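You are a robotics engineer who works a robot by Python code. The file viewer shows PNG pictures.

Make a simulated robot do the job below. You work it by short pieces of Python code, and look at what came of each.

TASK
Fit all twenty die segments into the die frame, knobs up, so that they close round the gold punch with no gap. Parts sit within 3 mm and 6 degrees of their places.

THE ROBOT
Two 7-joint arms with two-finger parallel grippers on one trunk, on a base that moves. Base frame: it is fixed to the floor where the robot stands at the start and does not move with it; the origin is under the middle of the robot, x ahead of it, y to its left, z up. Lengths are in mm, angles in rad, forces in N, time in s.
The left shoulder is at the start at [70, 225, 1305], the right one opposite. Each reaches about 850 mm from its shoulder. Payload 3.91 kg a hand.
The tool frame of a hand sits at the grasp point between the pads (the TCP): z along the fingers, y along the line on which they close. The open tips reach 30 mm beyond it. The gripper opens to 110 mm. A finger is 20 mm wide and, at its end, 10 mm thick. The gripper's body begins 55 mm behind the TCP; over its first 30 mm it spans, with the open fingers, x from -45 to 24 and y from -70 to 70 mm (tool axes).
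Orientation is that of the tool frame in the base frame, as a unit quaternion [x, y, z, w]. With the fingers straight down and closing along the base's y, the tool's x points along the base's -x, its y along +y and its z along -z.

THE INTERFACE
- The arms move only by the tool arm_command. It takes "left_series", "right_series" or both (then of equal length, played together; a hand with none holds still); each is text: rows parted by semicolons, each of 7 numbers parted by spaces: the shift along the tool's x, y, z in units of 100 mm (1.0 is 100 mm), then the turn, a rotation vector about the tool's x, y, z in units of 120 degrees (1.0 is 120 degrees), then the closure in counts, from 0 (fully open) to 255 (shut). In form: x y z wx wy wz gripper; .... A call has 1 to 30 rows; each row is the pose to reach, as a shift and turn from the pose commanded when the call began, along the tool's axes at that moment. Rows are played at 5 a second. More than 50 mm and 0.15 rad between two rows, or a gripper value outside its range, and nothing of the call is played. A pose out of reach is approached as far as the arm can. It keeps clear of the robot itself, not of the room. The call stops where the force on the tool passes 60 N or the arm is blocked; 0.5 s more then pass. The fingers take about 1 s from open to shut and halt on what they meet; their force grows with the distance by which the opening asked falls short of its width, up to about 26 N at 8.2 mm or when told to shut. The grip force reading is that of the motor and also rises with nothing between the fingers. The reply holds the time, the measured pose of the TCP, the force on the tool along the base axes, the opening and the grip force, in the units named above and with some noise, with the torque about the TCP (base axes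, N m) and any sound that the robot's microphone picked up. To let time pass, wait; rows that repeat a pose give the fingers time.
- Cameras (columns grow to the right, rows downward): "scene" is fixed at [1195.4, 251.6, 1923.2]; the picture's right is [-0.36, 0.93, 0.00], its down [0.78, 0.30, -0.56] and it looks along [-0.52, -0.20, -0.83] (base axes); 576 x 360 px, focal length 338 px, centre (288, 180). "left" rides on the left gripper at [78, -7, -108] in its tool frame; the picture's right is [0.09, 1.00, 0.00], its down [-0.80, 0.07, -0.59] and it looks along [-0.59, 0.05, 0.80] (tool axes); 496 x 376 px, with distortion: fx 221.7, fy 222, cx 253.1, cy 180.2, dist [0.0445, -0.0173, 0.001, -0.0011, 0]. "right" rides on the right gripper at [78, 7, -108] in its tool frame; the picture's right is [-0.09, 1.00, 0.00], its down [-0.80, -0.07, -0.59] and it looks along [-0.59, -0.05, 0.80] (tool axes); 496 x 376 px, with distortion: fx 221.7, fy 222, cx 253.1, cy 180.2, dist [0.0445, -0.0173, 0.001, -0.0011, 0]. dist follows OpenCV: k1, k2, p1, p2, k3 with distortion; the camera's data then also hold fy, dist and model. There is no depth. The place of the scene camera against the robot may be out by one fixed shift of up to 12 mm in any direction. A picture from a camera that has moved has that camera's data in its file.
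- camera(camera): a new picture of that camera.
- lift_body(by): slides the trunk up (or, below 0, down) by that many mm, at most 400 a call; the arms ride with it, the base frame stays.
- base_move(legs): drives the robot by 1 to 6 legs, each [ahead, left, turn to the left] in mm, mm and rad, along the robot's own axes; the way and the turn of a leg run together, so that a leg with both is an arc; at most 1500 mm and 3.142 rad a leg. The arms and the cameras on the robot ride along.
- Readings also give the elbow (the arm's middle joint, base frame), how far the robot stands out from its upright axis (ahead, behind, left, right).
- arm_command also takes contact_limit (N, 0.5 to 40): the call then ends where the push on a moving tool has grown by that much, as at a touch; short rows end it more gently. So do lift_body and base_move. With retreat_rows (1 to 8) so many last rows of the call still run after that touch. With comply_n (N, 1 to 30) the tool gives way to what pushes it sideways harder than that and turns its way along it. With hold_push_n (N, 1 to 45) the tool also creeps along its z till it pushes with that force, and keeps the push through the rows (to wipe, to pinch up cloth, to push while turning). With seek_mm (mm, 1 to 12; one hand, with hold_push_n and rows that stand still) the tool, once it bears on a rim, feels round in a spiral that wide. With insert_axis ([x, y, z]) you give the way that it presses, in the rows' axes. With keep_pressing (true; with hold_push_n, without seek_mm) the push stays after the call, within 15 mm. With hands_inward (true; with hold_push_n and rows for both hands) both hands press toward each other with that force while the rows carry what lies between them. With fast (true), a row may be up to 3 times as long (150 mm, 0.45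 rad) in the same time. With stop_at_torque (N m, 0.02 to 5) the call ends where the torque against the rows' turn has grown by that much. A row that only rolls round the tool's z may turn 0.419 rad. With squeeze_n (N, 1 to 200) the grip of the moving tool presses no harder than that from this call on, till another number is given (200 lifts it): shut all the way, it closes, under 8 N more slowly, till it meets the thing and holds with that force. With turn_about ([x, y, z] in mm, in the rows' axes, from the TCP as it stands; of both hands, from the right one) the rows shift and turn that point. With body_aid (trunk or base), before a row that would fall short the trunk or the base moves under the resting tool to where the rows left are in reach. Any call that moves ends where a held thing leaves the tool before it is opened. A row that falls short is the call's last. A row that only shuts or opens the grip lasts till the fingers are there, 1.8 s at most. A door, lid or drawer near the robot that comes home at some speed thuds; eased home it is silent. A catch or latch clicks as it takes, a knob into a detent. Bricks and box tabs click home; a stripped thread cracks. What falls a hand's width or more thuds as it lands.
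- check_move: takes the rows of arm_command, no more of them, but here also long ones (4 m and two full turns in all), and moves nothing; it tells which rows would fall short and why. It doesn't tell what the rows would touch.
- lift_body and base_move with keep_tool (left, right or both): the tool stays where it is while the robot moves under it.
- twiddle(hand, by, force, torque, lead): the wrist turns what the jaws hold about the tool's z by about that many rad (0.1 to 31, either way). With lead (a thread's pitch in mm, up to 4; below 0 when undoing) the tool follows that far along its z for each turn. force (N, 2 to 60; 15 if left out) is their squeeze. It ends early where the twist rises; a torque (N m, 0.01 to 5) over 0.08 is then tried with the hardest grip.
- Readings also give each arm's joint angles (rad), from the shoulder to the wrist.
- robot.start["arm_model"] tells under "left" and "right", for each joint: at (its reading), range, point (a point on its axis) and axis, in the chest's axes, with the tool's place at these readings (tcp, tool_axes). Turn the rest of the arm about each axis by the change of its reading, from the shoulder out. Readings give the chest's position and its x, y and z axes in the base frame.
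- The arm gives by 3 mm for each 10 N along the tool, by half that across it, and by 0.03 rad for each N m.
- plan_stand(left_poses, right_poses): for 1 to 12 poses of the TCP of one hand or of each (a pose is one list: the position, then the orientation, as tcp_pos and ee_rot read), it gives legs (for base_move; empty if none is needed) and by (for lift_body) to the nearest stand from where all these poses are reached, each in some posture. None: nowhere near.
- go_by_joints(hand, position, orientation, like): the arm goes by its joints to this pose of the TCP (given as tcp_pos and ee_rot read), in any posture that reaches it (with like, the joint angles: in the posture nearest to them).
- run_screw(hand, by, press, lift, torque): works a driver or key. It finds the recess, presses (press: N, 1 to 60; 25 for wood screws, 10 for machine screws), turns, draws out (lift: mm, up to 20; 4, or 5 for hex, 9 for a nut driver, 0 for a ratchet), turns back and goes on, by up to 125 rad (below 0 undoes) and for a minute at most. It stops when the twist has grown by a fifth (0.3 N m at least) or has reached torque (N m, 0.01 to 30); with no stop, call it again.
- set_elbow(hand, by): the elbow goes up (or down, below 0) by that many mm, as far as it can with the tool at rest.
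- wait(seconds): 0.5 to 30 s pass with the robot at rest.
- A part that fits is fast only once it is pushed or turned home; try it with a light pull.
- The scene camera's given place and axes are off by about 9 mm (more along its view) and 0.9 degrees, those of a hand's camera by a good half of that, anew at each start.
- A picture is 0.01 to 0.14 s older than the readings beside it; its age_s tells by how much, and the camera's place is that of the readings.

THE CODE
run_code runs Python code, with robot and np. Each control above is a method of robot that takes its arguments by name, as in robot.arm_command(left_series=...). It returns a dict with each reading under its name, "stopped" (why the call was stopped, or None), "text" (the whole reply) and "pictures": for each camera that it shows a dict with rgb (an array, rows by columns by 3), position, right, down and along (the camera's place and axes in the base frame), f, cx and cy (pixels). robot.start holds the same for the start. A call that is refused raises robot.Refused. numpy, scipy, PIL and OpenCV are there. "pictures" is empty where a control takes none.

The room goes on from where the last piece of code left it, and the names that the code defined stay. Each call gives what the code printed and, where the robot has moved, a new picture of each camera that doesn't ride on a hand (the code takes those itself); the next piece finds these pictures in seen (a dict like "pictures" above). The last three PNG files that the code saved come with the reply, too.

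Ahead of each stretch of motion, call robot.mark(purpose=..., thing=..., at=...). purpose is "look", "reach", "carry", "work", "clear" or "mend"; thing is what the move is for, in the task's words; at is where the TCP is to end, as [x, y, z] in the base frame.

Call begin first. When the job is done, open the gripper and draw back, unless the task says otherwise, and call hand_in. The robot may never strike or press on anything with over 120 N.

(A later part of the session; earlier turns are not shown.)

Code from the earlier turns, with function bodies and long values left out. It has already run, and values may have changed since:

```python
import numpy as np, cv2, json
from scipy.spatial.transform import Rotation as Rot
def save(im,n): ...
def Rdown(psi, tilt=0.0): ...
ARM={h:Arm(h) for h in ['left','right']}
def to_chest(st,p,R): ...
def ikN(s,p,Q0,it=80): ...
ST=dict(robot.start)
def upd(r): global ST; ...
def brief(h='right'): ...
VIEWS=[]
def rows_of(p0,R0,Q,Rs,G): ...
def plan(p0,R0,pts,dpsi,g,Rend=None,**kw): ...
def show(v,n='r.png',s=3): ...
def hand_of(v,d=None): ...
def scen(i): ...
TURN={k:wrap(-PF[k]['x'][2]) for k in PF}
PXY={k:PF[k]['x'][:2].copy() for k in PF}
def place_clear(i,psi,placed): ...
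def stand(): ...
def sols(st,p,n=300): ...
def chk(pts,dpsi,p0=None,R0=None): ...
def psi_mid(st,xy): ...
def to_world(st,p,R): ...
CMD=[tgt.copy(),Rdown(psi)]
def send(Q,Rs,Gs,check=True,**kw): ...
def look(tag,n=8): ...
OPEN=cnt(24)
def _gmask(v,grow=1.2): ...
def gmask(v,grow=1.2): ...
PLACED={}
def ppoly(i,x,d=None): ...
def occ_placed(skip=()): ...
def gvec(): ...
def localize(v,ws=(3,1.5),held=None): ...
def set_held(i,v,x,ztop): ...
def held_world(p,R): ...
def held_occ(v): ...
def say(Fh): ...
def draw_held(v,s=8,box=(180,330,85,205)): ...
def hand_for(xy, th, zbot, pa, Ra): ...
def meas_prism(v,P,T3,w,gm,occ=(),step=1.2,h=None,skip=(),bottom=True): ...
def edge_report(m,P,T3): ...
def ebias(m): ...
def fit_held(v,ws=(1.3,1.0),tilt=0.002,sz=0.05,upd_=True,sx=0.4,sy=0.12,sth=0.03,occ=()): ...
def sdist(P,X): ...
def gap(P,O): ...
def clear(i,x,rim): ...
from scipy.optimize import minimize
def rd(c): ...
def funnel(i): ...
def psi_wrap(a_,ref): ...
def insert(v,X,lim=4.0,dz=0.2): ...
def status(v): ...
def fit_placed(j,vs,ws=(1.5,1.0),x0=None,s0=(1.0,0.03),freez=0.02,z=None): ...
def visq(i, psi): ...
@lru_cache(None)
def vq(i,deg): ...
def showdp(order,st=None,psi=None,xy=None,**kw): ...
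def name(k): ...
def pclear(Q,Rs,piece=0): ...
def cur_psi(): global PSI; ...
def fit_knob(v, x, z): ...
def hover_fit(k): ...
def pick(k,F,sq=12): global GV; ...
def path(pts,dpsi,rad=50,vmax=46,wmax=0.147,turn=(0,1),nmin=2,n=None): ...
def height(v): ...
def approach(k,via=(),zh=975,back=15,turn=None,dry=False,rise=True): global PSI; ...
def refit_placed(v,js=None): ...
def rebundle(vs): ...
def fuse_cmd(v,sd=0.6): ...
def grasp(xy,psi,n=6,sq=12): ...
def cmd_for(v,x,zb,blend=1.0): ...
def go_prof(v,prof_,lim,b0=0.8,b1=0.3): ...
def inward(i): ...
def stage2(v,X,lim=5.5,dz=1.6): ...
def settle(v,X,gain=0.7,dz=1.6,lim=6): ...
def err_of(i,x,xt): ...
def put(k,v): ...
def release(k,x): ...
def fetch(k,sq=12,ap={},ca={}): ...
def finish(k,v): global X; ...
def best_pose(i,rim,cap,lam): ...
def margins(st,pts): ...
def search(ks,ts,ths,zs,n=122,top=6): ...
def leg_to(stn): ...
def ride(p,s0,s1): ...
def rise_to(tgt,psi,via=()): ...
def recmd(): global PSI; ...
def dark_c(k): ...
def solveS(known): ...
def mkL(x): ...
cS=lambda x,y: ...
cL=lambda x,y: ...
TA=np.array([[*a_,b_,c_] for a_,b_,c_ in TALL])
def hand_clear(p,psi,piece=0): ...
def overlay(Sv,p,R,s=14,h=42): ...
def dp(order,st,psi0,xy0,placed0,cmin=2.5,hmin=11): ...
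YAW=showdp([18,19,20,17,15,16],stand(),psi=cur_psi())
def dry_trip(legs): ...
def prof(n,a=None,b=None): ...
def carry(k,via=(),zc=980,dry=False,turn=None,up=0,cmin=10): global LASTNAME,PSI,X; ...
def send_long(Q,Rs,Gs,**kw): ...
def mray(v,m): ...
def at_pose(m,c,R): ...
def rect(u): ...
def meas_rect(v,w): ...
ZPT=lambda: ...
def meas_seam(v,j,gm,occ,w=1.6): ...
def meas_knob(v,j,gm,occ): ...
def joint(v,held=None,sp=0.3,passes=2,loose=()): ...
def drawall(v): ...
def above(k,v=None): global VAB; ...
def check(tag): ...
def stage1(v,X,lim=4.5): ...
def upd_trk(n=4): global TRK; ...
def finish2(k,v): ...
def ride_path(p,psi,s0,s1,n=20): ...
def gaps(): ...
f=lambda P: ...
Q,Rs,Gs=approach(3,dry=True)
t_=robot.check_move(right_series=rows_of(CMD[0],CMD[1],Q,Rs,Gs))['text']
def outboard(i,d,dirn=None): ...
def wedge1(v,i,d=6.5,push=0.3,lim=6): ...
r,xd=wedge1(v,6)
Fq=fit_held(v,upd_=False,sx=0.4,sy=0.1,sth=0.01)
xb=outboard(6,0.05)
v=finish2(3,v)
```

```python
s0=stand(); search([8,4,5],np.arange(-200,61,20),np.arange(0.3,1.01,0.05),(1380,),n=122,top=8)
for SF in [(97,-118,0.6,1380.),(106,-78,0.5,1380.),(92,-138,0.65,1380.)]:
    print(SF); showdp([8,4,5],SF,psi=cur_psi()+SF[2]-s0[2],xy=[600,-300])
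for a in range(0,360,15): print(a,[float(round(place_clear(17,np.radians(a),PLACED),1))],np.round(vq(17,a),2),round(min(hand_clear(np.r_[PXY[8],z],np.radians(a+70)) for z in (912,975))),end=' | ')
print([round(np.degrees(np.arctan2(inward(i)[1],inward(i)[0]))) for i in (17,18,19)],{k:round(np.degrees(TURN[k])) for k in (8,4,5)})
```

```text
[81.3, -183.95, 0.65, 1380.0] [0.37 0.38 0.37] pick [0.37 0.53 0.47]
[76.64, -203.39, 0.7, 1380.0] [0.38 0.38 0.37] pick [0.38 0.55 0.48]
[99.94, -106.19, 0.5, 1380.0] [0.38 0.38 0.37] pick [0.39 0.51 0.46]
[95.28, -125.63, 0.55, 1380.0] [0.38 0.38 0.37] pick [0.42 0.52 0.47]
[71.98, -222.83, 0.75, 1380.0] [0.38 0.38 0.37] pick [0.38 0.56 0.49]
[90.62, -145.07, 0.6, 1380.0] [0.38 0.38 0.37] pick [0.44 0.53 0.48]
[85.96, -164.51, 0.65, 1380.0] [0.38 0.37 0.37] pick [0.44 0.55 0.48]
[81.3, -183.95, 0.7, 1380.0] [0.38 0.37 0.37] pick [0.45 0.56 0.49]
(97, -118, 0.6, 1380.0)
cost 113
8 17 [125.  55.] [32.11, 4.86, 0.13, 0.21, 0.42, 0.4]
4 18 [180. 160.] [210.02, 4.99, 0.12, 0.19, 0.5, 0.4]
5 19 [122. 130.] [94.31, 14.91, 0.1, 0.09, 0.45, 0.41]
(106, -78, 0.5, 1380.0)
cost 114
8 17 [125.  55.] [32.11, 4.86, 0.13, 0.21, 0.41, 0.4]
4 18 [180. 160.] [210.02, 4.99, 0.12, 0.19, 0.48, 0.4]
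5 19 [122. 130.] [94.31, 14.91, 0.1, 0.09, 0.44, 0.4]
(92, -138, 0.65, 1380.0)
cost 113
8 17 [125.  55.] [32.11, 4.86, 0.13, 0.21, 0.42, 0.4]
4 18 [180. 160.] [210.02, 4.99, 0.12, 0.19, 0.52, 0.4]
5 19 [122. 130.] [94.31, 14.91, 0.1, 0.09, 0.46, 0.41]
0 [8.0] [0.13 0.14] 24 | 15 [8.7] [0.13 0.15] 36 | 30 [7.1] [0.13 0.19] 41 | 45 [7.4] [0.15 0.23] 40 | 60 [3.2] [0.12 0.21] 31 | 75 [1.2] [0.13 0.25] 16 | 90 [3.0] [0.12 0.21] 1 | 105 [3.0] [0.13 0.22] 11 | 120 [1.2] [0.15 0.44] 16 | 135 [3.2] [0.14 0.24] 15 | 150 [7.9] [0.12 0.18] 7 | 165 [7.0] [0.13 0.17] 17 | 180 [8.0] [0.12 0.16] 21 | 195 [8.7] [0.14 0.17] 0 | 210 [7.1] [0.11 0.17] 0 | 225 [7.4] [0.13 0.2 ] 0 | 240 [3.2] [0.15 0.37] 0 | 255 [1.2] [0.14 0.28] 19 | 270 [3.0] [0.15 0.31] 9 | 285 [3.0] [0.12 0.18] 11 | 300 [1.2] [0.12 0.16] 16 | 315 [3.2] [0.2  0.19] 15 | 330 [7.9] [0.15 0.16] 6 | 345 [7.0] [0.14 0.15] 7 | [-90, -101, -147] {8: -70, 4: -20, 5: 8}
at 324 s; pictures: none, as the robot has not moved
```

```python
SF=(97,-120,0.57,1380.)
for a in (-30,-20,-10,0,10,20,150,160,170,180,190): print(a,float(round(place_clear(18,np.radians(a),list(PLACED)+[17]),1)),np.round(vq(18,a%360),2),end=' | ')
print([round(np.degrees(psi_mid(SF,p)[0])) for p in (PXY[8],PXY[4],PXY[5],scen(17),scen(18),scen(19))])
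YAW[8]=(np.radians(82),np.radians(12)); leg=leg_to(SF); print(leg)
hov=np.r_[PXY[8]-15*Rdown(YAW[8][0])[:2,0],985]; tg=ride(hov,(*SF[:3],s0[3]),s0); print('direct',np.round(tg))
for tgt in (tg,[700,-130,1000],[660,-150,1000],[640,-190,995]):
    tgt=np.array(tgt,float); P=ride_path(tgt,YAW[8][0]-leg[2],s0,SF); Q,Rs,Gs=rise_to(tgt,YAW[8][0]-leg[2]); print(np.round(tgt),'end',np.round(P[-1,:3]),'clear',P[:,4].min().round(),'n',P[:,5].max().round(),robot.check_move(right_series=rows_of(CMD[0],CMD[1],Q,Rs,Gs))['text'][:100])
```

```text
-30 3.6 [0.17 0.2 ] | -20 5.0 [0.13 0.18] | -10 5.7 [0.12 0.19] | 0 5.8 [0.12 0.18] | 10 5.3 [0.12 0.18] | 20 4.0 [0.14 0.18] | 150 3.6 [0.12 0.19] | 160 5.0 [0.12 0.19] | 170 5.7 [0.12 0.19] | 180 5.8 [0.12 0.19] | 190 5.3 [0.13 0.19] | [128, 113, 123, 198, 194, 187]
[-201.6, -142.4, -0.284]
direct [869. 225. 985.]
rows 21 clear 0.0
[869. 225. 985.] end [ 810. -218.  985.] clear 0.0 n 132.0 every row is in reach
rows 12 clear 40.7
[ 700. -130. 1000.] end [ 549. -511. 1000.] clear 41.0 n 132.0 every row is in reach
rows 11 clear 65.2
[ 660. -150. 1000.] end [ 505. -519. 1000.] clear 65.0 n 132.0 every row is in reach
rows 10 clear 81.5
[ 640. -190.  995.] end [ 475. -552.  995.] clear 81.0 n 132.0 every row is in reach
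at 324 s; pictures: scene
```

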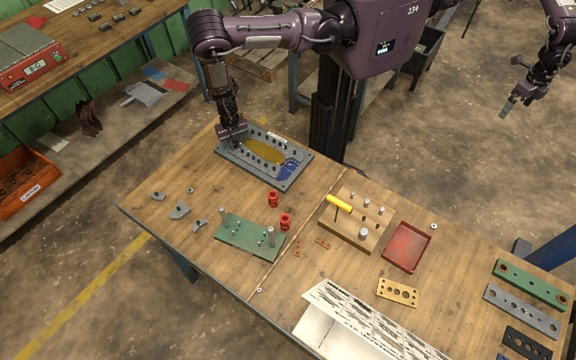

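```python
search([8,4,5],[-80,-100,-120,-140],[0.5,0.55,0.6,0.65],(1380,),n=113,top=6)
SF=(*(113*np.array([.972,-.233])-100*np.array([.233,.972])),0.56,1380.); print(SF, ride_path(np.array([500,-300,1000.]),0,s0,SF)[:,5].max())
YAW[8]=(np.radians(247),np.radians(177)); YAW[4]=(np.radians(185),np.radians(165)); YAW[5]=(np.radians(120),np.radians(128))
print(np.degrees(psi_mid(s0,PXY[8])[0]),ST["right joints allow a turn about the tool's z of"])
Q,Rs,Gs=approach(8,via=[(690,-290,1000)],dry=True); ii=np.unique(np.round(np.linspace(0,len(Q)-1,min(30,len(Q)))).astype(int))
print(robot.check_move(right_series=rows_of(CMD[0],CMD[1],Q[ii],[Rs[q] for q in ii],Gs[ii]))['text'])
print([round(hand_clear(np.r_[Q[-1,:2],z],YAW[8][0]),1) for z in (975,)],[round(hand_clear(np.r_[PXY[8],z],YAW[8][0]),1) for z in (960,935,912)])
```

```text
[77.22, -162.41, 0.65, 1380.0] [0.37 0.37 0.37] pick [0.37 0.54 0.48]
[91.2, -104.09, 0.55, 1380.0] [0.37 0.37 0.37] pick [0.4  0.53 0.47]
[86.54, -123.53, 0.6, 1380.0] [0.37 0.37 0.36] pick [0.42 0.54 0.48]
[81.88, -142.97, 0.65, 1380.0] [0.37 0.37 0.36] pick [0.44 0.56 0.49]
[91.2, -104.09, 0.6, 1380.0] [0.36 0.36 0.36] pick [0.45 0.56 0.49]
[86.54, -123.53, 0.65, 1380.0] [0.36 0.36 0.36] pick [0.46 0.57 0.5 ]
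(np.float64(86.536), np.float64(-123.529), 0.56, 1380.0) 128.77492409761868
117.18036316487914 [2.094, -4.363]
approach rows 28 clear 51.0 turn 199
every row is in reach
[np.float64(51.0)] [np.float64(38.8), np.float64(26.1), np.float64(25.8)]
at 324 s; pictures: scene
```

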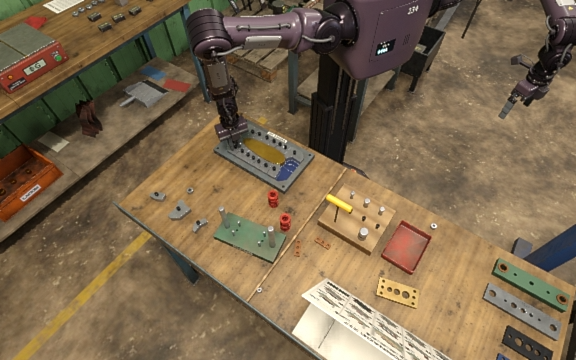

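```python
SF=(86.5,-123.5,0.58,1380.)
approach(8,via=[(690,-290,1000)])
r=robot.base_move(legs=[leg_to(SF)],keep_tool='right'); upd(r); print(r['stopped'],stand()); print(r['text'][:300]); brief(); recmd(); TRK=np.array([0,0,0.3]); B0I=len(VIEWS)
v,F=hover_fit(8); show(v,s=2)
```

```text
approach rows 28 clear 51.0 turn 199
t 330.2 stopped None tcp [ 803.  -244.5  976.4] psi -112.8 lean [0.0006 0.0028] F [-1.0, -0.6, -0.3] gap 24.9 gf 0.0 q [-0.75  1.98 -1.04  1.29  0.3   0.56 -1.5 ] chest z 1380.8
None (107.9, -67.2, 0.65, 1381.1)
time: 334.5
left_tcp_pos: [193.3, 476.8, 1099.7]
left_ee_rot: [-0.319, 0.948, 0.001, -0.002]
left_ft_force: [-0.3, -0.3, 0.2]
left_wrist_torque: [0.04, 0.02, -0.01]
left_finger_gap: 109.8
left_gripper_force: 0.0
left_joint angles: [2.206, 1.347, -2.339, 1.979, -1.384, 0.061, 2.155]
left_elbow: [-89.
t 334.5 stopped None tcp [ 800.1 -247.6  976.8] psi -113.0 lean [ 0.0039 -0.0022] F [0.3, 0.0, -0.1] gap 24.9 gf 0.0 q [-1.1   2.42 -0.26  1.35 -0.07  0.56 -1.31] chest z 1381.1
cmd [ 800.6 -247.8  975.3] 246.966487866478
hover fit 8 [ 807.1 -232.9] moved [-1.2 -0.4] turn -70.1 inset 0.45 inl 0.97 (flipped 0.14) n 58 knob [ 0.04 -0.23] 19 loc None
at 335 s; pictures: scene, h.png, r.png
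```

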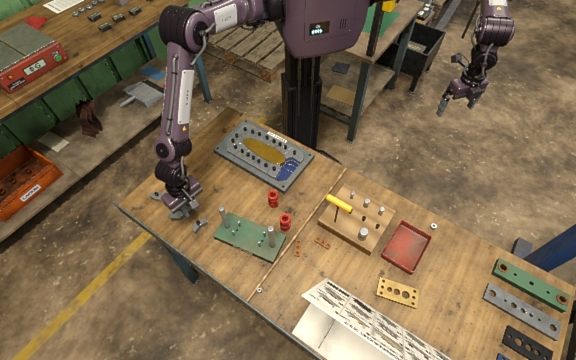

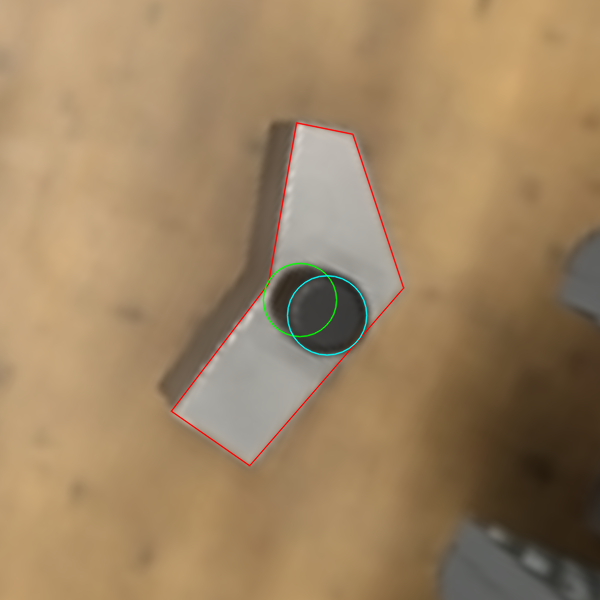

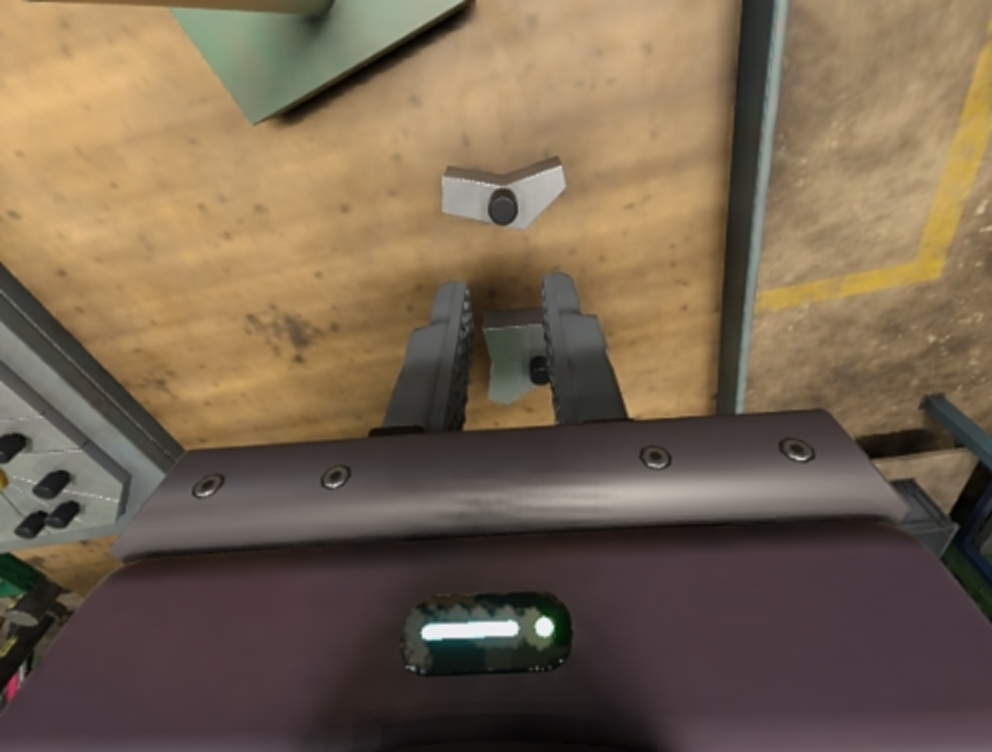

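```python
print(r['text'][-1500:])
s1=stand(); n_=np.array(s1[:2])@[.972,-.233]; t_=np.array(s1[:2])@[.233,.972]; print(n_,t_)
search([8,4,5],[t_],[s1[2]],(s1[3],),n=n_)
print([ (j['range'],) for j in robot.start['arm_model']['right']['joints']] if 'joints' in robot.start['arm_model']['right'] else robot.start['arm_model']['right'])
A=np.r_[PXY[8],913]; B=np.r_[scen(17),925]
print(dry_trip([([A],0,3),([A+[0,0,80],np.array([680,-230,995]),np.r_[scen(17),985],B],np.radians(-70),20)]))
```

```text
time: 334.5
left_tcp_pos: [193.3, 476.8, 1099.7]
left_ee_rot: [-0.319, 0.948, 0.001, -0.002]
left_ft_force: [-0.3, -0.3, 0.2]
left_wrist_torque: [0.04, 0.02, -0.01]
left_finger_gap: 109.8
left_gripper_force: 0.0
left_joint angles: [2.206, 1.347, -2.339, 1.979, -1.384, 0.061, 2.155]
left_elbow: [-89.3, 429.5, 1418.2]
right_tcp_pos: [800.1, -247.6, 976.8]
right_ee_rot: [0.834, 0.552, 0.001, 0.002]
right_ft_force: [0.3, 0.0, -0.1]
right_wrist_torque: [-0.03, -0.03, -0.02]
right_finger_gap: 24.9
right_gripper_force: 0.0
right_joint angles: [-1.105, 2.419, -0.257, 1.353, -0.068, 0.555, -1.312]
right_elbow: [586.5, -240.5, 1463.7]
trunk travel left (down, up): [-875.0, 65.0]
robot x, y, heading: [107.9, -67.2, 0.65]
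stands out: [538.0, 265.0, 586.0, 623.0]
chest position: [112.6, -65.8, 1381.1]
chest axes: [[0.7962, 0.605, -0.0032], [-0.605, 0.7962, 0.0006], [0.0029, 0.0015, 1.0]]
cut short: leg 1
120.5364 -40.1777
[107.8, -67.14, 0.65, 1381.1] [0.3  0.34 0.34] pick [0.49 0.64 0.54]
{'at': [0.23754, 2.20679, -0.19321, 2.05059, -1.33413, 0.5798, 1.9813], 'range': [[-1.15192, 2.96706], [-0.40143, 2.56563], [-2.56563, 2.56563], [0.03491, 2.51327], [-1.46608, 1.46608], [-2.00713, 2.00713], [-3.00197, 3.00197]], 'point': [[65.5, -152.2, 0.8], [65.5, -222.2, 0.9], [52.7, -294.5, 53.0], [42.8, -465.4, 176.1], [318.3, -403.8, 132.4], [335.0, -441.7, 69.9], [335.3, -441.9, 14.9]], 'axis': [[0.0, -1.0, 0.0022], [-0.9711, -0.0005, -0.2387], [-0.1418, -0.8033, 0.5785], [-0.002, 0.5846, 0.8113], [0.3312, -0.7651, 0.5522], [0.9168, 0.3994, 0.0035], [0.0052, -0.0033, -1.0]], 'slides': [False, False, False, False, False, False, False], 'tcp': [336.0, -442.3, -120.1], 'tool_axes': [[-1.0, -0.0004, -0.0052], [-0.0004, 1.0, -0.0033], [0.0052, -0.0033, -1.0]]}
right hand would fall short: row 1, 2, 3, 4, 5, 20, 21, 22, 23 (row 1: joint 1 at its end (1 is at the shoulder); short by 5.0 mm and 0.0 rad; another posture of the arm reaches the last pose; with body_aid the robot looks for a place from which the rows are in reach)
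at 335 s; pictures: scene
```

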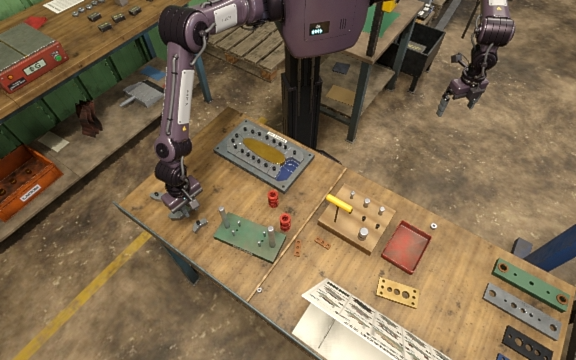

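```python
Aq=ARM['right']; q=np.array(ST['right_joint angles']); C=np.array(ST['chest position']); CA=np.array(ST['chest axes']).T
def fkv(q):
    o=Aq.fk(q); return o
o=fkv(q); print([np.shape(a) for a in o])
```

```text
[(3,), (3, 3), (7, 3), (7, 3)]
at 335 s; pictures: none, as the robot has not moved
```

```python
def selfmotion(q,sgn=1,n=60,step=0.06):
    p0,R0,_,_=Aq.fk(q); out=[]; d0=np.zeros(7); d0[0]=sgn
    for k in range(n):
        for it in range(4):
            p,R,P,A=Aq.fk(q); J=np.vstack([np.cross(A,p-P).T/300,A.T]); e=np.r_[(p0-p)/300,Rot.from_matrix(R0@R.T).as_rotvec()]; q=q+np.linalg.pinv(J)@e
        out.append((q.copy(),C+CA@P[3])); ns=np.linalg.svd(J)[2][-1]; ns*=np.sign(ns@d0); d0=ns; q=q+step*ns
    return out
for k,(qq,e) in enumerate(selfmotion(q,n=90)):
    if k%6==0: print(np.round(qq,2),np.round(e),round(np.minimum(qq-Aq.rng[:,0],Aq.rng[:,1]-qq).min(),2))
pc=np.array([to_chest(s1,p,np.eye(3))[0] for p in ([*PXY[8],912],[*scen(17),925],[*scen(19),925],[*PXY[4],912])])
Qq,m,P=ikN(Aq,pc,np.tile([1.3,1.0,-1.9,1.6,-1.0,-0.2,0],(4,1))); print(np.round(Qq,2),m,np.round(C+P[:,3]@CA.T))
```

```text
[-1.1   2.42 -0.26  1.35 -0.07  0.56 -1.31] [ 586. -239. 1464.] 0.05
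[-1.08  2.3  -0.1   1.34 -0.31  0.53 -1.49] [ 582. -270. 1458.] 0.07
[-1.1   2.19  0.09  1.32 -0.53  0.49 -1.66] [ 578. -298. 1444.] 0.05
[-1.16  2.08  0.31  1.28 -0.72  0.41 -1.81] [ 572. -320. 1425.] -0.01
[-1.27  2.    0.56  1.24 -0.88  0.33 -1.93] [ 567. -337. 1405.] -0.12
[-1.43  1.94  0.82  1.21 -1.    0.25 -2.03] [ 562. -348. 1386.] -0.27
[-1.6   1.9   1.1   1.18 -1.09  0.17 -2.1 ] [ 558. -356. 1369.] -0.45
[-1.79  1.88  1.38  1.16 -1.16  0.09 -2.16] [ 554. -360. 1354.] -0.64
[-1.99  1.88  1.66  1.13 -1.23  0.02 -2.22] [ 550. -364. 1339.] -0.83
[-2.17  1.9   1.94  1.11 -1.29 -0.07 -2.27] [ 546. -365. 1323.] -1.02
[-2.35  1.93  2.22  1.08 -1.36 -0.17 -2.32] [ 541. -365. 1306.] -1.2
[-2.5   1.99  2.5   1.05 -1.43 -0.3  -2.38] [ 535. -362. 1286.] -1.35
[-2.61  2.07  2.77  1.01 -1.5  -0.47 -2.45] [ 530. -355. 1263.] -1.46
[-2.68  2.17  3.02  0.97 -1.58 -0.66 -2.51] [ 524. -343. 1239.] -1.52
[-2.69  2.28  3.26  0.93 -1.65 -0.89 -2.57] [ 520. -324. 1217.] -1.54
[[ 1.26  1.07 -1.91  0.95 -0.98  0.21  0.  ]
 [ 1.3   0.82 -2.02  2.07 -1.06 -0.46  0.  ]
 [ 1.31  0.94 -1.98  1.97 -1.04 -0.37  0.  ]
 [ 1.1   1.42 -1.91  0.99 -0.83  0.34  0.  ]] [0.48872598 0.40600957 0.42506377 0.63717607] [[ 573. -313. 1326.]
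 [ 590. -241. 1315.]
 [ 585. -277. 1325.]
 [ 521. -403. 1347.]]
at 335 s; pictures: none, as the robot has not moved
```

```python
for k,(qq,e) in enumerate(selfmotion(q,sgn=-1,n=130)):
    if k%6==0: print(np.round(qq,2),np.round(e),round(np.minimum(qq-Aq.rng[:,0],Aq.rng[:,1]-qq).min(),2))
print(C+CA@Aq.fk(q)[2].T.T[1])
```

```text
[-1.1   2.42 -0.26  1.35 -0.07  0.56 -1.31] [ 586. -239. 1464.] 0.05
[-1.16  2.53 -0.4   1.35  0.18  0.55 -1.13] [ 589. -207. 1462.] -0.0
[-1.23  2.63 -0.55  1.33  0.42  0.51 -0.95] [ 590. -176. 1452.] -0.08
[-1.32  2.73 -0.69  1.3   0.65  0.45 -0.77] [ 590. -148. 1434.] -0.17
[-1.43  2.81 -0.85  1.25  0.86  0.34 -0.61] [ 588. -123. 1408.] -0.28
[-1.55  2.88 -1.02  1.2   1.05  0.21 -0.45] [ 583. -104. 1377.] -0.4
[-1.68  2.94 -1.21  1.14  1.21  0.04 -0.32] [ 576.  -93. 1343.] -0.53
[-1.81  2.97 -1.41  1.09  1.35 -0.16 -0.21] [ 567.  -89. 1309.] -0.66
[-1.94  2.98 -1.61  1.03  1.46 -0.37 -0.11] [ 558.  -92. 1276.] -0.79
[-2.07  2.97 -1.82  0.98  1.55 -0.6  -0.03] [ 548. -103. 1247.] -0.92
[-2.19  2.93 -2.04  0.94  1.64 -0.83  0.03] [ 540. -120. 1222.] -1.03
[-2.29  2.88 -2.26  0.89  1.71 -1.07  0.09] [ 533. -141. 1203.] -1.14
[-2.37  2.81 -2.47  0.84  1.79 -1.32  0.13] [ 529. -166. 1192.] -1.22
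[-2.43  2.73 -2.69  0.77  1.88 -1.56  0.14] [ 529. -190. 1189.] -1.28
[-2.42  2.65 -2.89  0.66  2.01 -1.77  0.08] [ 537. -207. 1198.] -1.27
[-2.35  2.59 -3.04  0.48  2.17 -1.93 -0.05] [ 551. -211. 1218.] -1.2
[-2.25  2.57 -3.19  0.26  2.26 -2.09 -0.15] [ 564. -206. 1240.] -1.09
[-2.16  2.56 -3.4   0.07  2.27 -2.29 -0.13] [ 572. -196. 1256.] -1.01
[-2.12  2.58 -3.63 -0.07  2.23 -2.52 -0.06] [ 574. -185. 1261.] -1.06
[-2.12  2.6  -3.86 -0.17  2.17 -2.75  0.02] [ 571. -175. 1257.] -1.3
[-2.14  2.62 -4.1  -0.23  2.13 -2.99  0.1 ] [ 566. -170. 1247.] -1.53
[-2.18  2.63 -4.34 -0.28  2.09 -3.24  0.19] [ 559. -170. 1234.] -1.77
[ 299.14289604 -203.11847669 1381.69902908]
at 335 s; pictures: none, as the robot has not moved
```

```python
def ik6(p,R,q0,it=150,center=True):
    q=np.array(q0,float); pc=CA.T@(p-C); Rc=CA.T@R
    for k in range(it):
        pp,RR,P,A=Aq.fk(q); J=np.vstack([np.cross(A,pp-P).T/300,A.T]); e=np.r_[(pc-pp)/300,Rot.from_matrix(Rc@RR.T).as_rotvec()]; e*=min(1,0.3/np.linalg.norm(e))
        Jp=J.T@np.linalg.inv(J@J.T+1e-4*np.eye(6)); g=(np.exp(-(q-Aq.rng[:,0])/0.15)-np.exp(-(Aq.rng[:,1]-q)/0.15))*(0.15 if center and k<it-10 else 0)
        q=q+Jp@e+(np.eye(7)-Jp@J)@g
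    return q,np.linalg.norm(Aq.fk(q)[0]-pc),np.minimum(q-Aq.rng[:,0],Aq.rng[:,1]-q).min()
def swing(qa,qb,pr=True):
    out=[]
    for u in np.linspace(0,1,21):
        p,R,P,A=Aq.fk(qa+(qb-qa)*u); p=C+CA@p; R=CA@R
        pts=np.array([p+R@np.array(a,float) for a in [(0,20,33),(0,-20,33),(0,0,0),(-45,70,-55),(-45,-70,-55),(24,70,-55),(24,-70,-55),(100,7,-90),(78,7,-108)]])
        c=min(np.hypot(np.maximum(0,np.linalg.norm(pts[:,None,:2]-TA[None,:,:2],axis=2)-TA[None,:,2]),np.maximum(0,pts[:,None,2]-TA[None,:,3])).min(),999)
        out.append((*p,np.degrees(np.arccos(-R[2,2])),pts[:,2].min(),c,*(C+CA@P[3])))
    out=np.array(out)
    if pr: print(np.round(out[::2]).astype(int))
    return out
R8=CMD[1]; p8=CMD[0].copy()
qb,e,m=ik6(p8,R8,[1.3,1.1,-1.85,1.2,-1.1,0.2,-2.1]); print(np.round(qb,2),e,m); o=swing(q,qb)
```

```text
[ 1.49  1.21 -2.    1.14 -1.1   0.18 -2.12] 2.1268859807002749e-13 0.37068176316361656
code115:14: RuntimeWarning: invalid value encountered in arccos
  out.append((*p,np.degrees(np.arccos(-R[2,2])),pts[:,2].min(),c,*(C+CA@P[3])))
code115:16: RuntimeWarning: invalid value encountered in cast
  if pr: print(np.round(out[::2]).astype(int))
[[                 797                 -249                  981
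                     0                  948                   75
                   586                 -239                 1464]
 [                 839                 -345                 1049
                    10                 1013                  165
                   563                 -291                 1497]
 [                 839                 -433                 1086
                    16                 1049                  249
                   534                 -342                 1508]
 [                 813                 -498                 1086
                    17                 1049                  302
                   507                 -386                 1499]
 [                 779                 -528                 1055
                    15                 1018                  323
                   486                 -420                 1473]
 [                 750                 -522                 1008
                    10                  972                  313
                   476                 -439                 1438]
 [                 734                 -485                  961
                     6                  927                  280
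                   478                 -444                 1401]
 [                 732                 -426                  929
                     4                  896                  230
                   491                 -434                 1369]
 [                 744                 -360                  919
                     4                  885                  158
                   513                 -412                 1350]
 [                 767                 -298                  934
                     4                  900                   93
                   538                 -382                 1348]
 [                 801                 -248                  975
  -9223372036854775808                  942                   69
                   561                 -349                 1364]]
at 335 s; pictures: none, as the robot has not moved
```

```python
import warnings; warnings.filterwarnings('ignore')
for z in (1030,1050,1070,1090):
    pt=np.r_[p8[:2],z]; qb,e,m=ik6(pt,R8,[1.3,1.1,-1.85,1.2,-1.1,0.2,-2.1]); o=swing(q,qb,False); print(z,np.round(qb,2),round(m,2),'lowest tip after start',o[3:,4].min().round(),'clear',o[:,5].min().round(),'max off',np.linalg.norm(o[:,:2]-p8[:2],axis=1).max().round())
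pt=np.r_[p8[:2],1050]; qb,e,m=ik6(pt,R8,[1.3,1.1,-1.85,1.2,-1.1,0.2,-2.1])
for k,(qq,e) in enumerate(selfmotion(qb,sgn=-1,n=70)):
    if k%5==0: o=swing(q,qq,False); print(np.round(qq,2),np.round(e),round(np.minimum(qq-Aq.rng[:,0],Aq.rng[:,1]-qq).min(),2),'low',o[3:,4].min().round(),'clear',o[:,5].min().round(),'off',np.linalg.norm(o[:,:2]-p8[:2],axis=1).max().round())
print(dry_trip([([np.r_[p8[:2],1030]],0,3)])); print(dry_trip([([np.r_[p8[:2]+[-60,-60],1050]],0,4)]))
```

```text
1030 [ 1.73  1.27 -2.12  1.22 -1.21  0.18 -2.12] 0.25 lowest tip after start 914.0 clear 75.0 max off 279.0
1050 [ 1.82  1.28 -2.16  1.24 -1.26  0.18 -2.12] 0.21 lowest tip after start 922.0 clear 75.0 max off 279.0
1070 [ 1.91  1.28 -2.21  1.26 -1.3   0.19 -2.12] 0.16 lowest tip after start 930.0 clear 75.0 max off 279.0
1090 [ 2.    1.28 -2.26  1.27 -1.35  0.19 -2.12] 0.12 lowest tip after start 936.0 clear 75.0 max off 278.0
[ 1.82  1.28 -2.16  1.24 -1.26  0.18 -2.12] [ 552. -366. 1397.] 0.21 low 922.0 clear 75.0 off 279.0
[ 1.66  1.3  -1.93  1.22 -1.32  0.12 -2.16] [ 550. -369. 1384.] 0.15 low 939.0 clear 75.0 off 271.0
[ 1.49  1.31 -1.7   1.2  -1.37  0.06 -2.19] [ 549. -371. 1371.] 0.1 low 954.0 clear 75.0 off 262.0
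[ 1.32  1.31 -1.47  1.18 -1.41 -0.01 -2.22] [ 547. -372. 1360.] 0.05 low 965.0 clear 75.0 off 250.0
[ 1.15  1.29 -1.24  1.16 -1.46 -0.07 -2.24] [ 546. -372. 1347.] 0.0 low 975.0 clear 75.0 off 238.0
[ 0.99  1.27 -1.    1.14 -1.51 -0.15 -2.27] [ 544. -371. 1334.] -0.05 low 982.0 clear 75.0 off 226.0
[ 0.85  1.23 -0.77  1.12 -1.57 -0.24 -2.3 ] [ 542. -368. 1319.] -0.1 low 989.0 clear 75.0 off 216.0
[ 0.73  1.18 -0.54  1.09 -1.63 -0.36 -2.33] [ 541. -363. 1301.] -0.17 low 993.0 clear 75.0 off 208.0
[ 0.64  1.1  -0.32  1.05 -1.71 -0.5  -2.35] [ 539. -354. 1281.] -0.24 low 997.0 clear 75.0 off 205.0
[ 0.6   1.01 -0.12  1.   -1.8  -0.67 -2.37] [ 538. -340. 1261.] -0.33 low 999.0 clear 75.0 off 207.0
[ 0.61  0.92  0.06  0.95 -1.89 -0.86 -2.37] [ 539. -322. 1245.] -0.43 low 1002.0 clear 75.0 off 215.0
[ 0.64  0.83  0.22  0.88 -2.01 -1.06 -2.35] [ 543. -301. 1235.] -0.54 low 1005.0 clear 75.0 off 227.0
[ 0.71  0.77  0.35  0.78 -2.14 -1.24 -2.29] [ 549. -281. 1234.] -0.67 low 1007.0 clear 75.0 off 245.0
[ 0.79  0.72  0.43  0.67 -2.29 -1.41 -2.18] [ 558. -264. 1241.] -0.82 low 1008.0 clear 75.0 off 266.0
every row is in reach
every row is in reach
at 335 s; pictures: scene
```

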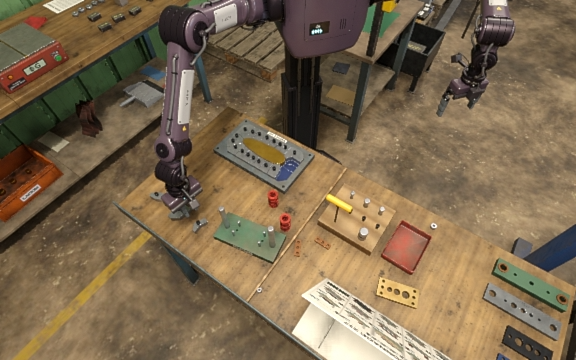

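```python
def track(q,pts,R,n=12):
    p0=C+CA@Aq.fk(q)[0]
    for pt in pts:
        for u in np.linspace(0,1,n+1)[1:]: q,e,m=ik6(p0+(pt-p0)*u,R,q,it=6,center=False)
        p0=pt
    return q,m
res=[]
for S in [(x_,y_,z_) for x_ in (680,720,760) for y_ in (-300,-350,-400) for z_ in (1000,1030)]:
    S=np.array(S,float); qs,ms=track(q,[S],R8)
    for E in (S,np.array([770,-320,1020.]),np.array([790,-270,1020.])):
        qe,e,m=ik6(E,R8,[1.3,1.2,-1.85,1.2,-1.1,0.2,-2.1]); o=swing(qs,qe,False); d=E-S; L=max(np.linalg.norm(d),1e-6); t=np.clip((o[:,:3]-S)@d/L**2,0,1); dev=np.linalg.norm(o[:,:3]-S-t[:,None]*d,axis=1).max()
        res.append((dev,S,E,qs,qe,min(S[2],E[2])-o[:,2].min(),o[:,4].min(),o[:,5].min(),ms,m))
res.sort(key=lambda a:a[0])
for a in res[:16]: print(round(a[0]),a[1],a[2],np.round(a[3],2),np.round(a[4],2),np.round(a[5:],2))
```

```text
72 [ 680. -400. 1030.] [ 680. -400. 1030.] [-0.62  2.35 -0.89  1.74  0.1   0.44 -1.59] [ 0.91  1.87 -1.42  1.64 -1.07  0.15 -2.27] [1.0300e+00 9.9539e+02 2.0979e+02 2.2000e-01 4.0000e-01]
84 [ 680. -350. 1030.] [ 680. -350. 1030.] [-0.63  2.4  -0.77  1.82  0.03  0.39 -1.52] [ 0.95  1.81 -1.39  1.72 -1.13  0.08 -2.15] [2.4600e+00 9.9399e+02 1.7255e+02 1.6000e-01 3.4000e-01]
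92 [ 680. -400. 1000.] [ 680. -400. 1000.] [-0.72  2.29 -0.82  1.69  0.1   0.4  -1.58] [ 1.06  1.82 -1.61  1.59 -1.03  0.11 -2.29] [1.0900e+00 9.6557e+02 1.9512e+02 2.8000e-01 4.3000e-01]
94 [ 680. -400. 1000.] [ 790. -270. 1020.] [-0.72  2.29 -0.82  1.69  0.1   0.4  -1.58] [ 1.68  1.34 -2.07  1.25 -1.21  0.15 -2.15] [6.8510e+01 8.9769e+02 9.9560e+01 2.8000e-01 2.6000e-01]
95 [ 680. -400. 1030.] [ 790. -270. 1020.] [-0.62  2.35 -0.89  1.74  0.1   0.44 -1.59] [ 1.68  1.34 -2.07  1.25 -1.21  0.15 -2.15] [8.3890e+01 9.0215e+02 1.0095e+02 2.2000e-01 2.6000e-01]
95 [ 720. -400. 1030.] [ 720. -400. 1030.] [-0.69  2.31 -0.79  1.59  0.07  0.53 -1.56] [ 0.99  1.74 -1.42  1.45 -1.17  0.15 -2.35] [3.9600e+00 9.9231e+02 2.0274e+02 2.5000e-01 3.0000e-01]
99 [ 680. -400. 1030.] [ 770. -320. 1020.] [-0.62  2.35 -0.89  1.74  0.1   0.44 -1.59] [ 1.58  1.48 -1.93  1.3  -1.24  0.09 -2.26] [5.3120e+01 9.3373e+02 1.3831e+02 2.2000e-01 2.3000e-01]
103 [ 680. -400. 1000.] [ 770. -320. 1020.] [-0.72  2.29 -0.82  1.69  0.1   0.4  -1.58] [ 1.58  1.48 -1.93  1.3  -1.24  0.09 -2.26] [3.6550e+01 9.2977e+02 1.3772e+02 2.8000e-01 2.3000e-01]
103 [ 680. -300. 1030.] [ 680. -300. 1030.] [-0.65  2.45 -0.65  1.88 -0.04  0.36 -1.44] [ 1.05  1.73 -1.42  1.77 -1.2   0.01 -2.04] [5.1300e+00 9.9126e+02 1.4305e+02 1.1000e-01 2.7000e-01]
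107 [ 680. -350. 1000.] [ 680. -350. 1000.] [-0.74  2.35 -0.71  1.77  0.04  0.35 -1.51] [ 1.11  1.76 -1.6   1.67 -1.08  0.04 -2.17] [3.0100e+00 9.6346e+02 1.5438e+02 2.2000e-01 3.9000e-01]
107 [ 720. -400. 1030.] [ 790. -270. 1020.] [-0.69  2.31 -0.79  1.59  0.07  0.53 -1.56] [ 1.68  1.34 -2.07  1.25 -1.21  0.15 -2.15] [8.1260e+01 9.0473e+02 1.0430e+02 2.5000e-01 2.6000e-01]
109 [ 720. -400. 1000.] [ 790. -270. 1020.] [-0.8   2.26 -0.72  1.54  0.08  0.49 -1.56] [ 1.68  1.34 -2.07  1.25 -1.21  0.15 -2.15] [6.5610e+01 9.0055e+02 1.0318e+02 3.1000e-01 2.6000e-01]
111 [ 720. -400. 1030.] [ 770. -320. 1020.] [-0.69  2.31 -0.79  1.59  0.07  0.53 -1.56] [ 1.58  1.48 -1.93  1.3  -1.24  0.09 -2.26] [5.0410e+01 9.3651e+02 1.3866e+02 2.5000e-01 2.3000e-01]
114 [ 720. -350. 1030.] [ 720. -350. 1030.] [-0.7   2.37 -0.69  1.67  0.01  0.48 -1.5 ] [ 1.11  1.69 -1.46  1.53 -1.22  0.07 -2.24] [7.7000e+00 9.8845e+02 1.6409e+02 1.9000e-01 2.5000e-01]
116 [ 720. -400. 1000.] [ 770. -320. 1020.] [-0.8   2.26 -0.72  1.54  0.08  0.49 -1.56] [ 1.58  1.48 -1.93  1.3  -1.24  0.09 -2.26] [3.3330e+01 9.3340e+02 1.3866e+02 3.1000e-01 2.3000e-01]
117 [ 720. -400. 1000.] [ 720. -400. 1000.] [-0.8   2.26 -0.72  1.54  0.08  0.49 -1.56] [ 1.15  1.7  -1.63  1.41 -1.1   0.13 -2.36] [4.9500e+00 9.6138e+02 1.8753e+02 3.1000e-01 3.6000e-01]
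at 335 s; pictures: none, as the robot has not moved
```

```python
S=np.array([700,-370,1010.]); qs,ms=track(q,[S],R8); qe,e,m=ik6(S,R8,[1.3,1.2,-1.85,1.2,-1.1,0.2,-2.1]); print(np.round(qe,2),m); o=swing(qs,qe)
Q,Rs,Gs=plan(CMD[0],CMD[1],[S],0,OPEN,n=6); t_=robot.check_move(right_series=rows_of(CMD[0],CMD[1],Q,Rs,Gs))['text']; assert 'every row' in t_,t_; assert pclear(Q,Rs)>30
robot.mark(purpose='mend',thing=name(8),at=S.tolist()); send(Q,Rs,Gs); brief()
qn=np.array(ST['right_joint angles']); o=swing(qn,qe,False); print('low',o[:,4].min(),'clear',o[:,5].min()); assert o[:,4].min()>950 and o[:,5].min()>100
r=robot.go_by_joints(hand='right',position=S.tolist(),orientation=Rot.from_matrix(R8).as_quat().tolist(),like=qe.tolist()); upd(r); brief()
print(dry_trip([([np.r_[p8[:2],975]],0,5),([A],0,3),([A+[0,0,80],np.array([680,-230,995]),np.r_[scen(17),985],B],np.radians(-70),20)]))
```

```text
[ 1.09  1.75 -1.55  1.57 -1.12  0.08 -2.25] 0.3489480866416952
[[                 700                 -370                 1010
  -9223372036854775808                  977                  170
                   549                 -298                 1519]
 [                 716                 -403                 1033
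                     5                  998                  208
                   528                 -329                 1531]
 [                 722                 -432                 1047
                     9                 1011                  239
                   506                 -359                 1534]
 [                 720                 -454                 1052
                    11                 1016                  262
                   486                 -386                 1529]
 [                 713                 -467                 1049
                    11                 1013                  273
                   469                 -411                 1518]
 [                 705                 -470                 1040
                    10                 1004                  273
                   455                 -431                 1501]
 [                 699                 -463                 1029
                     9                  993                  264
                   446                 -446                 1480]
 [                 694                 -447                 1017
                     6                  982                  246
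                   442                 -457                 1457]
 [                 693                 -425                 1009
                     4                  975                  222
                   443                 -462                 1435]
 [                 695                 -398                 1006
                     2                  972                  195
                   448                 -462                 1414]
 [                 700                 -370                 1010
  -9223372036854775808                  977                  170
                   457                 -459                 1397]]
t 336.9 stopped None tcp [ 697.1 -370.4 1009.3] psi -113.0 lean [ 0.0028 -0.0006] F [0.2, -0.8, -0.1] gap 24.9 gf 0.0 q [-0.6   2.28 -0.75  1.72 -0.08  0.41 -1.62] chest z 1378.6
low 973.2522579184321 clear 170.00442725956526
t 340.6 stopped None tcp [ 700.5 -371.9 1008.8] psi -113.2 lean [-0.0006 -0.0028] F [-0.2, -0.1, -0.4] gap 24.9 gf 0.0 q [ 1.02  1.76 -1.5   1.59 -1.1   0.09 -2.23] chest z 1381.5
every row is in reach
at 341 s; pictures: scene
```

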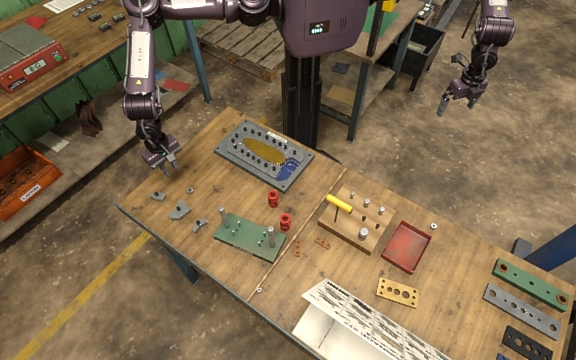

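```python
B0I=len(VIEWS); approach(8,rise=False); v,F=hover_fit(8); e_=hand_of(v)[0]-CMD[0]; print('track',e_); TRK=np.r_[0.5*(e_[:2]+np.array([0.5,-1.9])),0.3]
assert F['inl']>0.7 and np.linalg.norm(F['kn'])<0.8
Fq=pick(8,F,12); assert Fq is not None and np.abs(Fq['y'][:2]).max()<1.6 and abs(Fq['y'][5])<0.03
TRK=0.5*(TRK+hand_of(GV)[0]-CMD[0]); print(TRK)
Q,Rs,Gs=carry(8,via=[(700,-225,997)],dry=True); print(np.round(Q).tolist())
print(robot.check_move(right_series=rows_of(CMD[0],CMD[1],Q,Rs,Gs))['text'])
```

```text
approach rows 5 clear 50.5 turn 0
t 342.1 stopped None tcp [ 800.1 -245.8  972.7] psi -113.2 lean [-0.0033 -0.0022] F [0.7, 0.1, -0.5] gap 24.9 gf 0.1 q [ 1.08  1.24 -1.39  1.11 -1.25 -0.02 -2.23] chest z 1382.4
hover fit 8 [ 806.7 -233.4] moved [-0.3 -0.5] turn -70.3 inset 0.44 inl 1.00 (flipped 0.12) n 58 knob [-0.14 -0.21] 19 loc None
track [-1.35337834  1.79761455 -1.59033705]
t 345.1 stopped None tcp [ 805.9 -233.6  910.7] psi -113.2 lean [-0.0017 -0.0011] F [0.6, 0.0, -0.5] gap 12.5 gf 9.0 q [ 1.    1.09 -1.42  0.92 -1.12  0.01 -2.28] chest z 1382.4
held shift [-0.3  -0.05 -0.  ] deg [-0.05  0.01 -0.13] n 88 / 88 med 0.17 inl 1.00 sd [0.09 0.08] 0.18
e0t n6 f-0.50 +0.18(0.05) s58 | e2t n13 f-0.13 +0.13(0.03) s48 | e3b n22 f0.51 -0.32(0.13) s26 | e3t n8 f0.51 -0.04(0.09) s66 | e4b n22 f0.48 -0.39(0.06) s25 | e4t n9 f0.48 +0.04(0.14) s95 | e5t n8 f-0.04 +0.05(0.10) s40
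in hand [-0.37  0.1  34.94] before [-0.07  0.32 34.94] loc None track [-0.69  0.2  -1.2 ]
[-0.55917471  0.07353583 -0.44784784]
  funnel [1.58 1.62] 0.12 {'punch': 1.76, 16: 1.77}
  funnel [0.22 0.16] 0.12 {'punch': 0.52, 16: 0.56, 'rim': 0.47}
  funnel [0.1  0.13] 0.1 {'punch': 0.51, 16: 0.43, 'rim': 0.54}
carry rows 17 turn -70 clear 25.1 knobs 10.7 fingers 7.7
[[807.0, -233.0, 924.0], [807.0, -233.0, 949.0], [801.0, -233.0, 985.0], [764.0, -230.0, 997.0], [725.0, -224.0, 997.0], [688.0, -208.0, 996.0], [655.0, -186.0, 994.0], [623.0, -161.0, 992.0], [593.0, -135.0, 990.0], [562.0, -109.0, 987.0], [531.0, -83.0, 985.0], [501.0, -58.0, 983.0], [475.0, -36.0, 981.0], [458.0, -21.0, 975.0], [455.0, -19.0, 960.0], [455.0, -19.0, 953.0], [455.0, -19.0, 952.0]]
every row is in reach
at 345 s; pictures: scene, h.png, g.png
```

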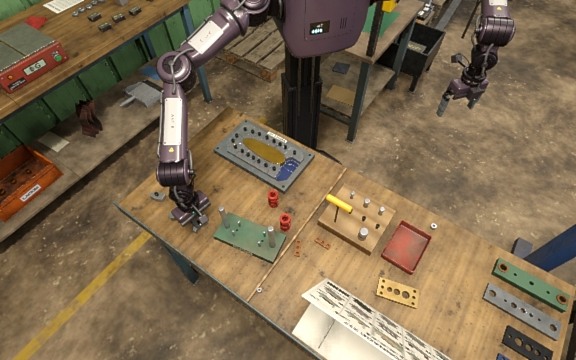

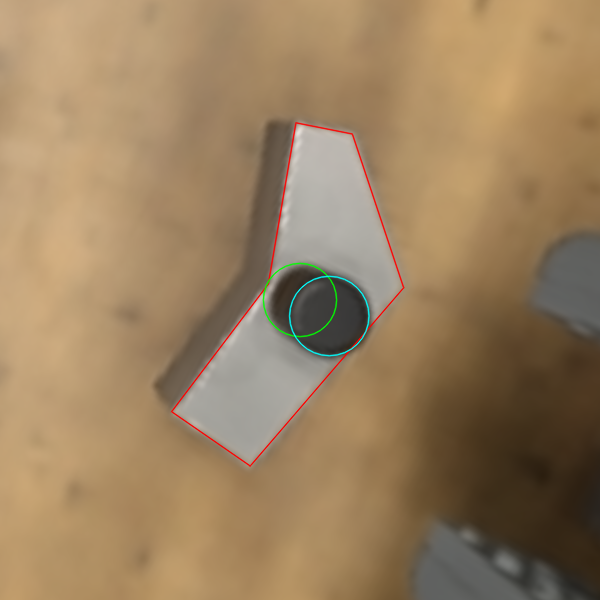

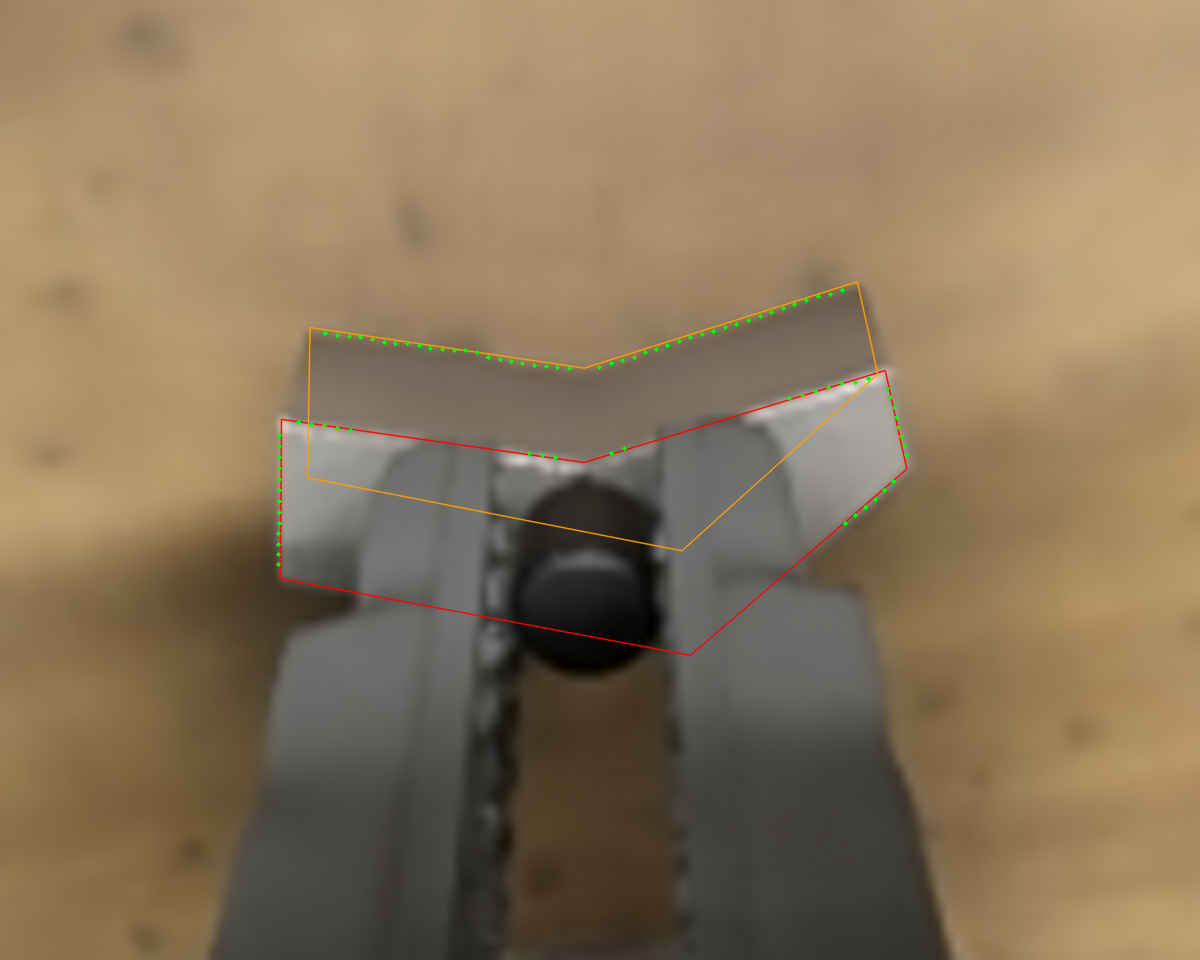

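```python
TRK[2]=-1.0; carry(8,via=[(700,-225,997)]); v=above(8)
```

```text
funnel [1.58 1.62] 0.12 {'punch': 1.76, 16: 1.77}
  funnel [0.22 0.16] 0.12 {'punch': 0.52, 16: 0.56, 'rim': 0.47}
  funnel [0.1  0.13] 0.1 {'punch': 0.51, 16: 0.43, 'rim': 0.54}
carry rows 17 turn -70 clear 25.1 knobs 10.7 fingers 7.7
t 349.1 stopped None tcp [453.9 -18.5 952.6] psi 176.6 lean [ 0. -0.] F [-0.3, -0.1, -1.6] gap 12.4 gf 12.4 q [ 1.14  0.89 -1.74  2.14 -1.27 -0.5   0.34] chest z 1380.4
landmarks (53, 39, 10, 6, 6) sd [0.09 0.11 0.17] d [-0.26  0.06  0.6 ]
  placed 16 [-0.06  0.53] 0.12 -> [-0.2   0.53] 0.07 [0.23 0.24]
held shift [-0.14 -0.06 -0.  ] deg [-0.01  0.   -0.01] n 88 / 88 med 0.09 inl 0.92 sd [0.08 0.07] 0.17
e0t n6 f-0.50 -0.21(0.11) s19 | e2t n13 f-0.13 +0.03(0.05) s110 | e3b n22 f0.51 -0.21(0.09) s48 | e3t n8 f0.51 -0.16(0.19) s125 | e4b n22 f0.48 -0.23(0.19) s39 | e4t n9 f0.48 -0.28(0.18) s95 | e5t n8 f-0.04 -0.15(0.07) s14
piece off [-0.12  3.22] deg -0.11 underside above floor 29.14 tilt [-0.0018 -0.0002] {'punch': 3.59, 16: -0.31, 'rim': -2.4} | track [-2.16  1.61  0.55] [-0.  -1.  -3.7]
at 349 s; pictures: scene, m.png
```

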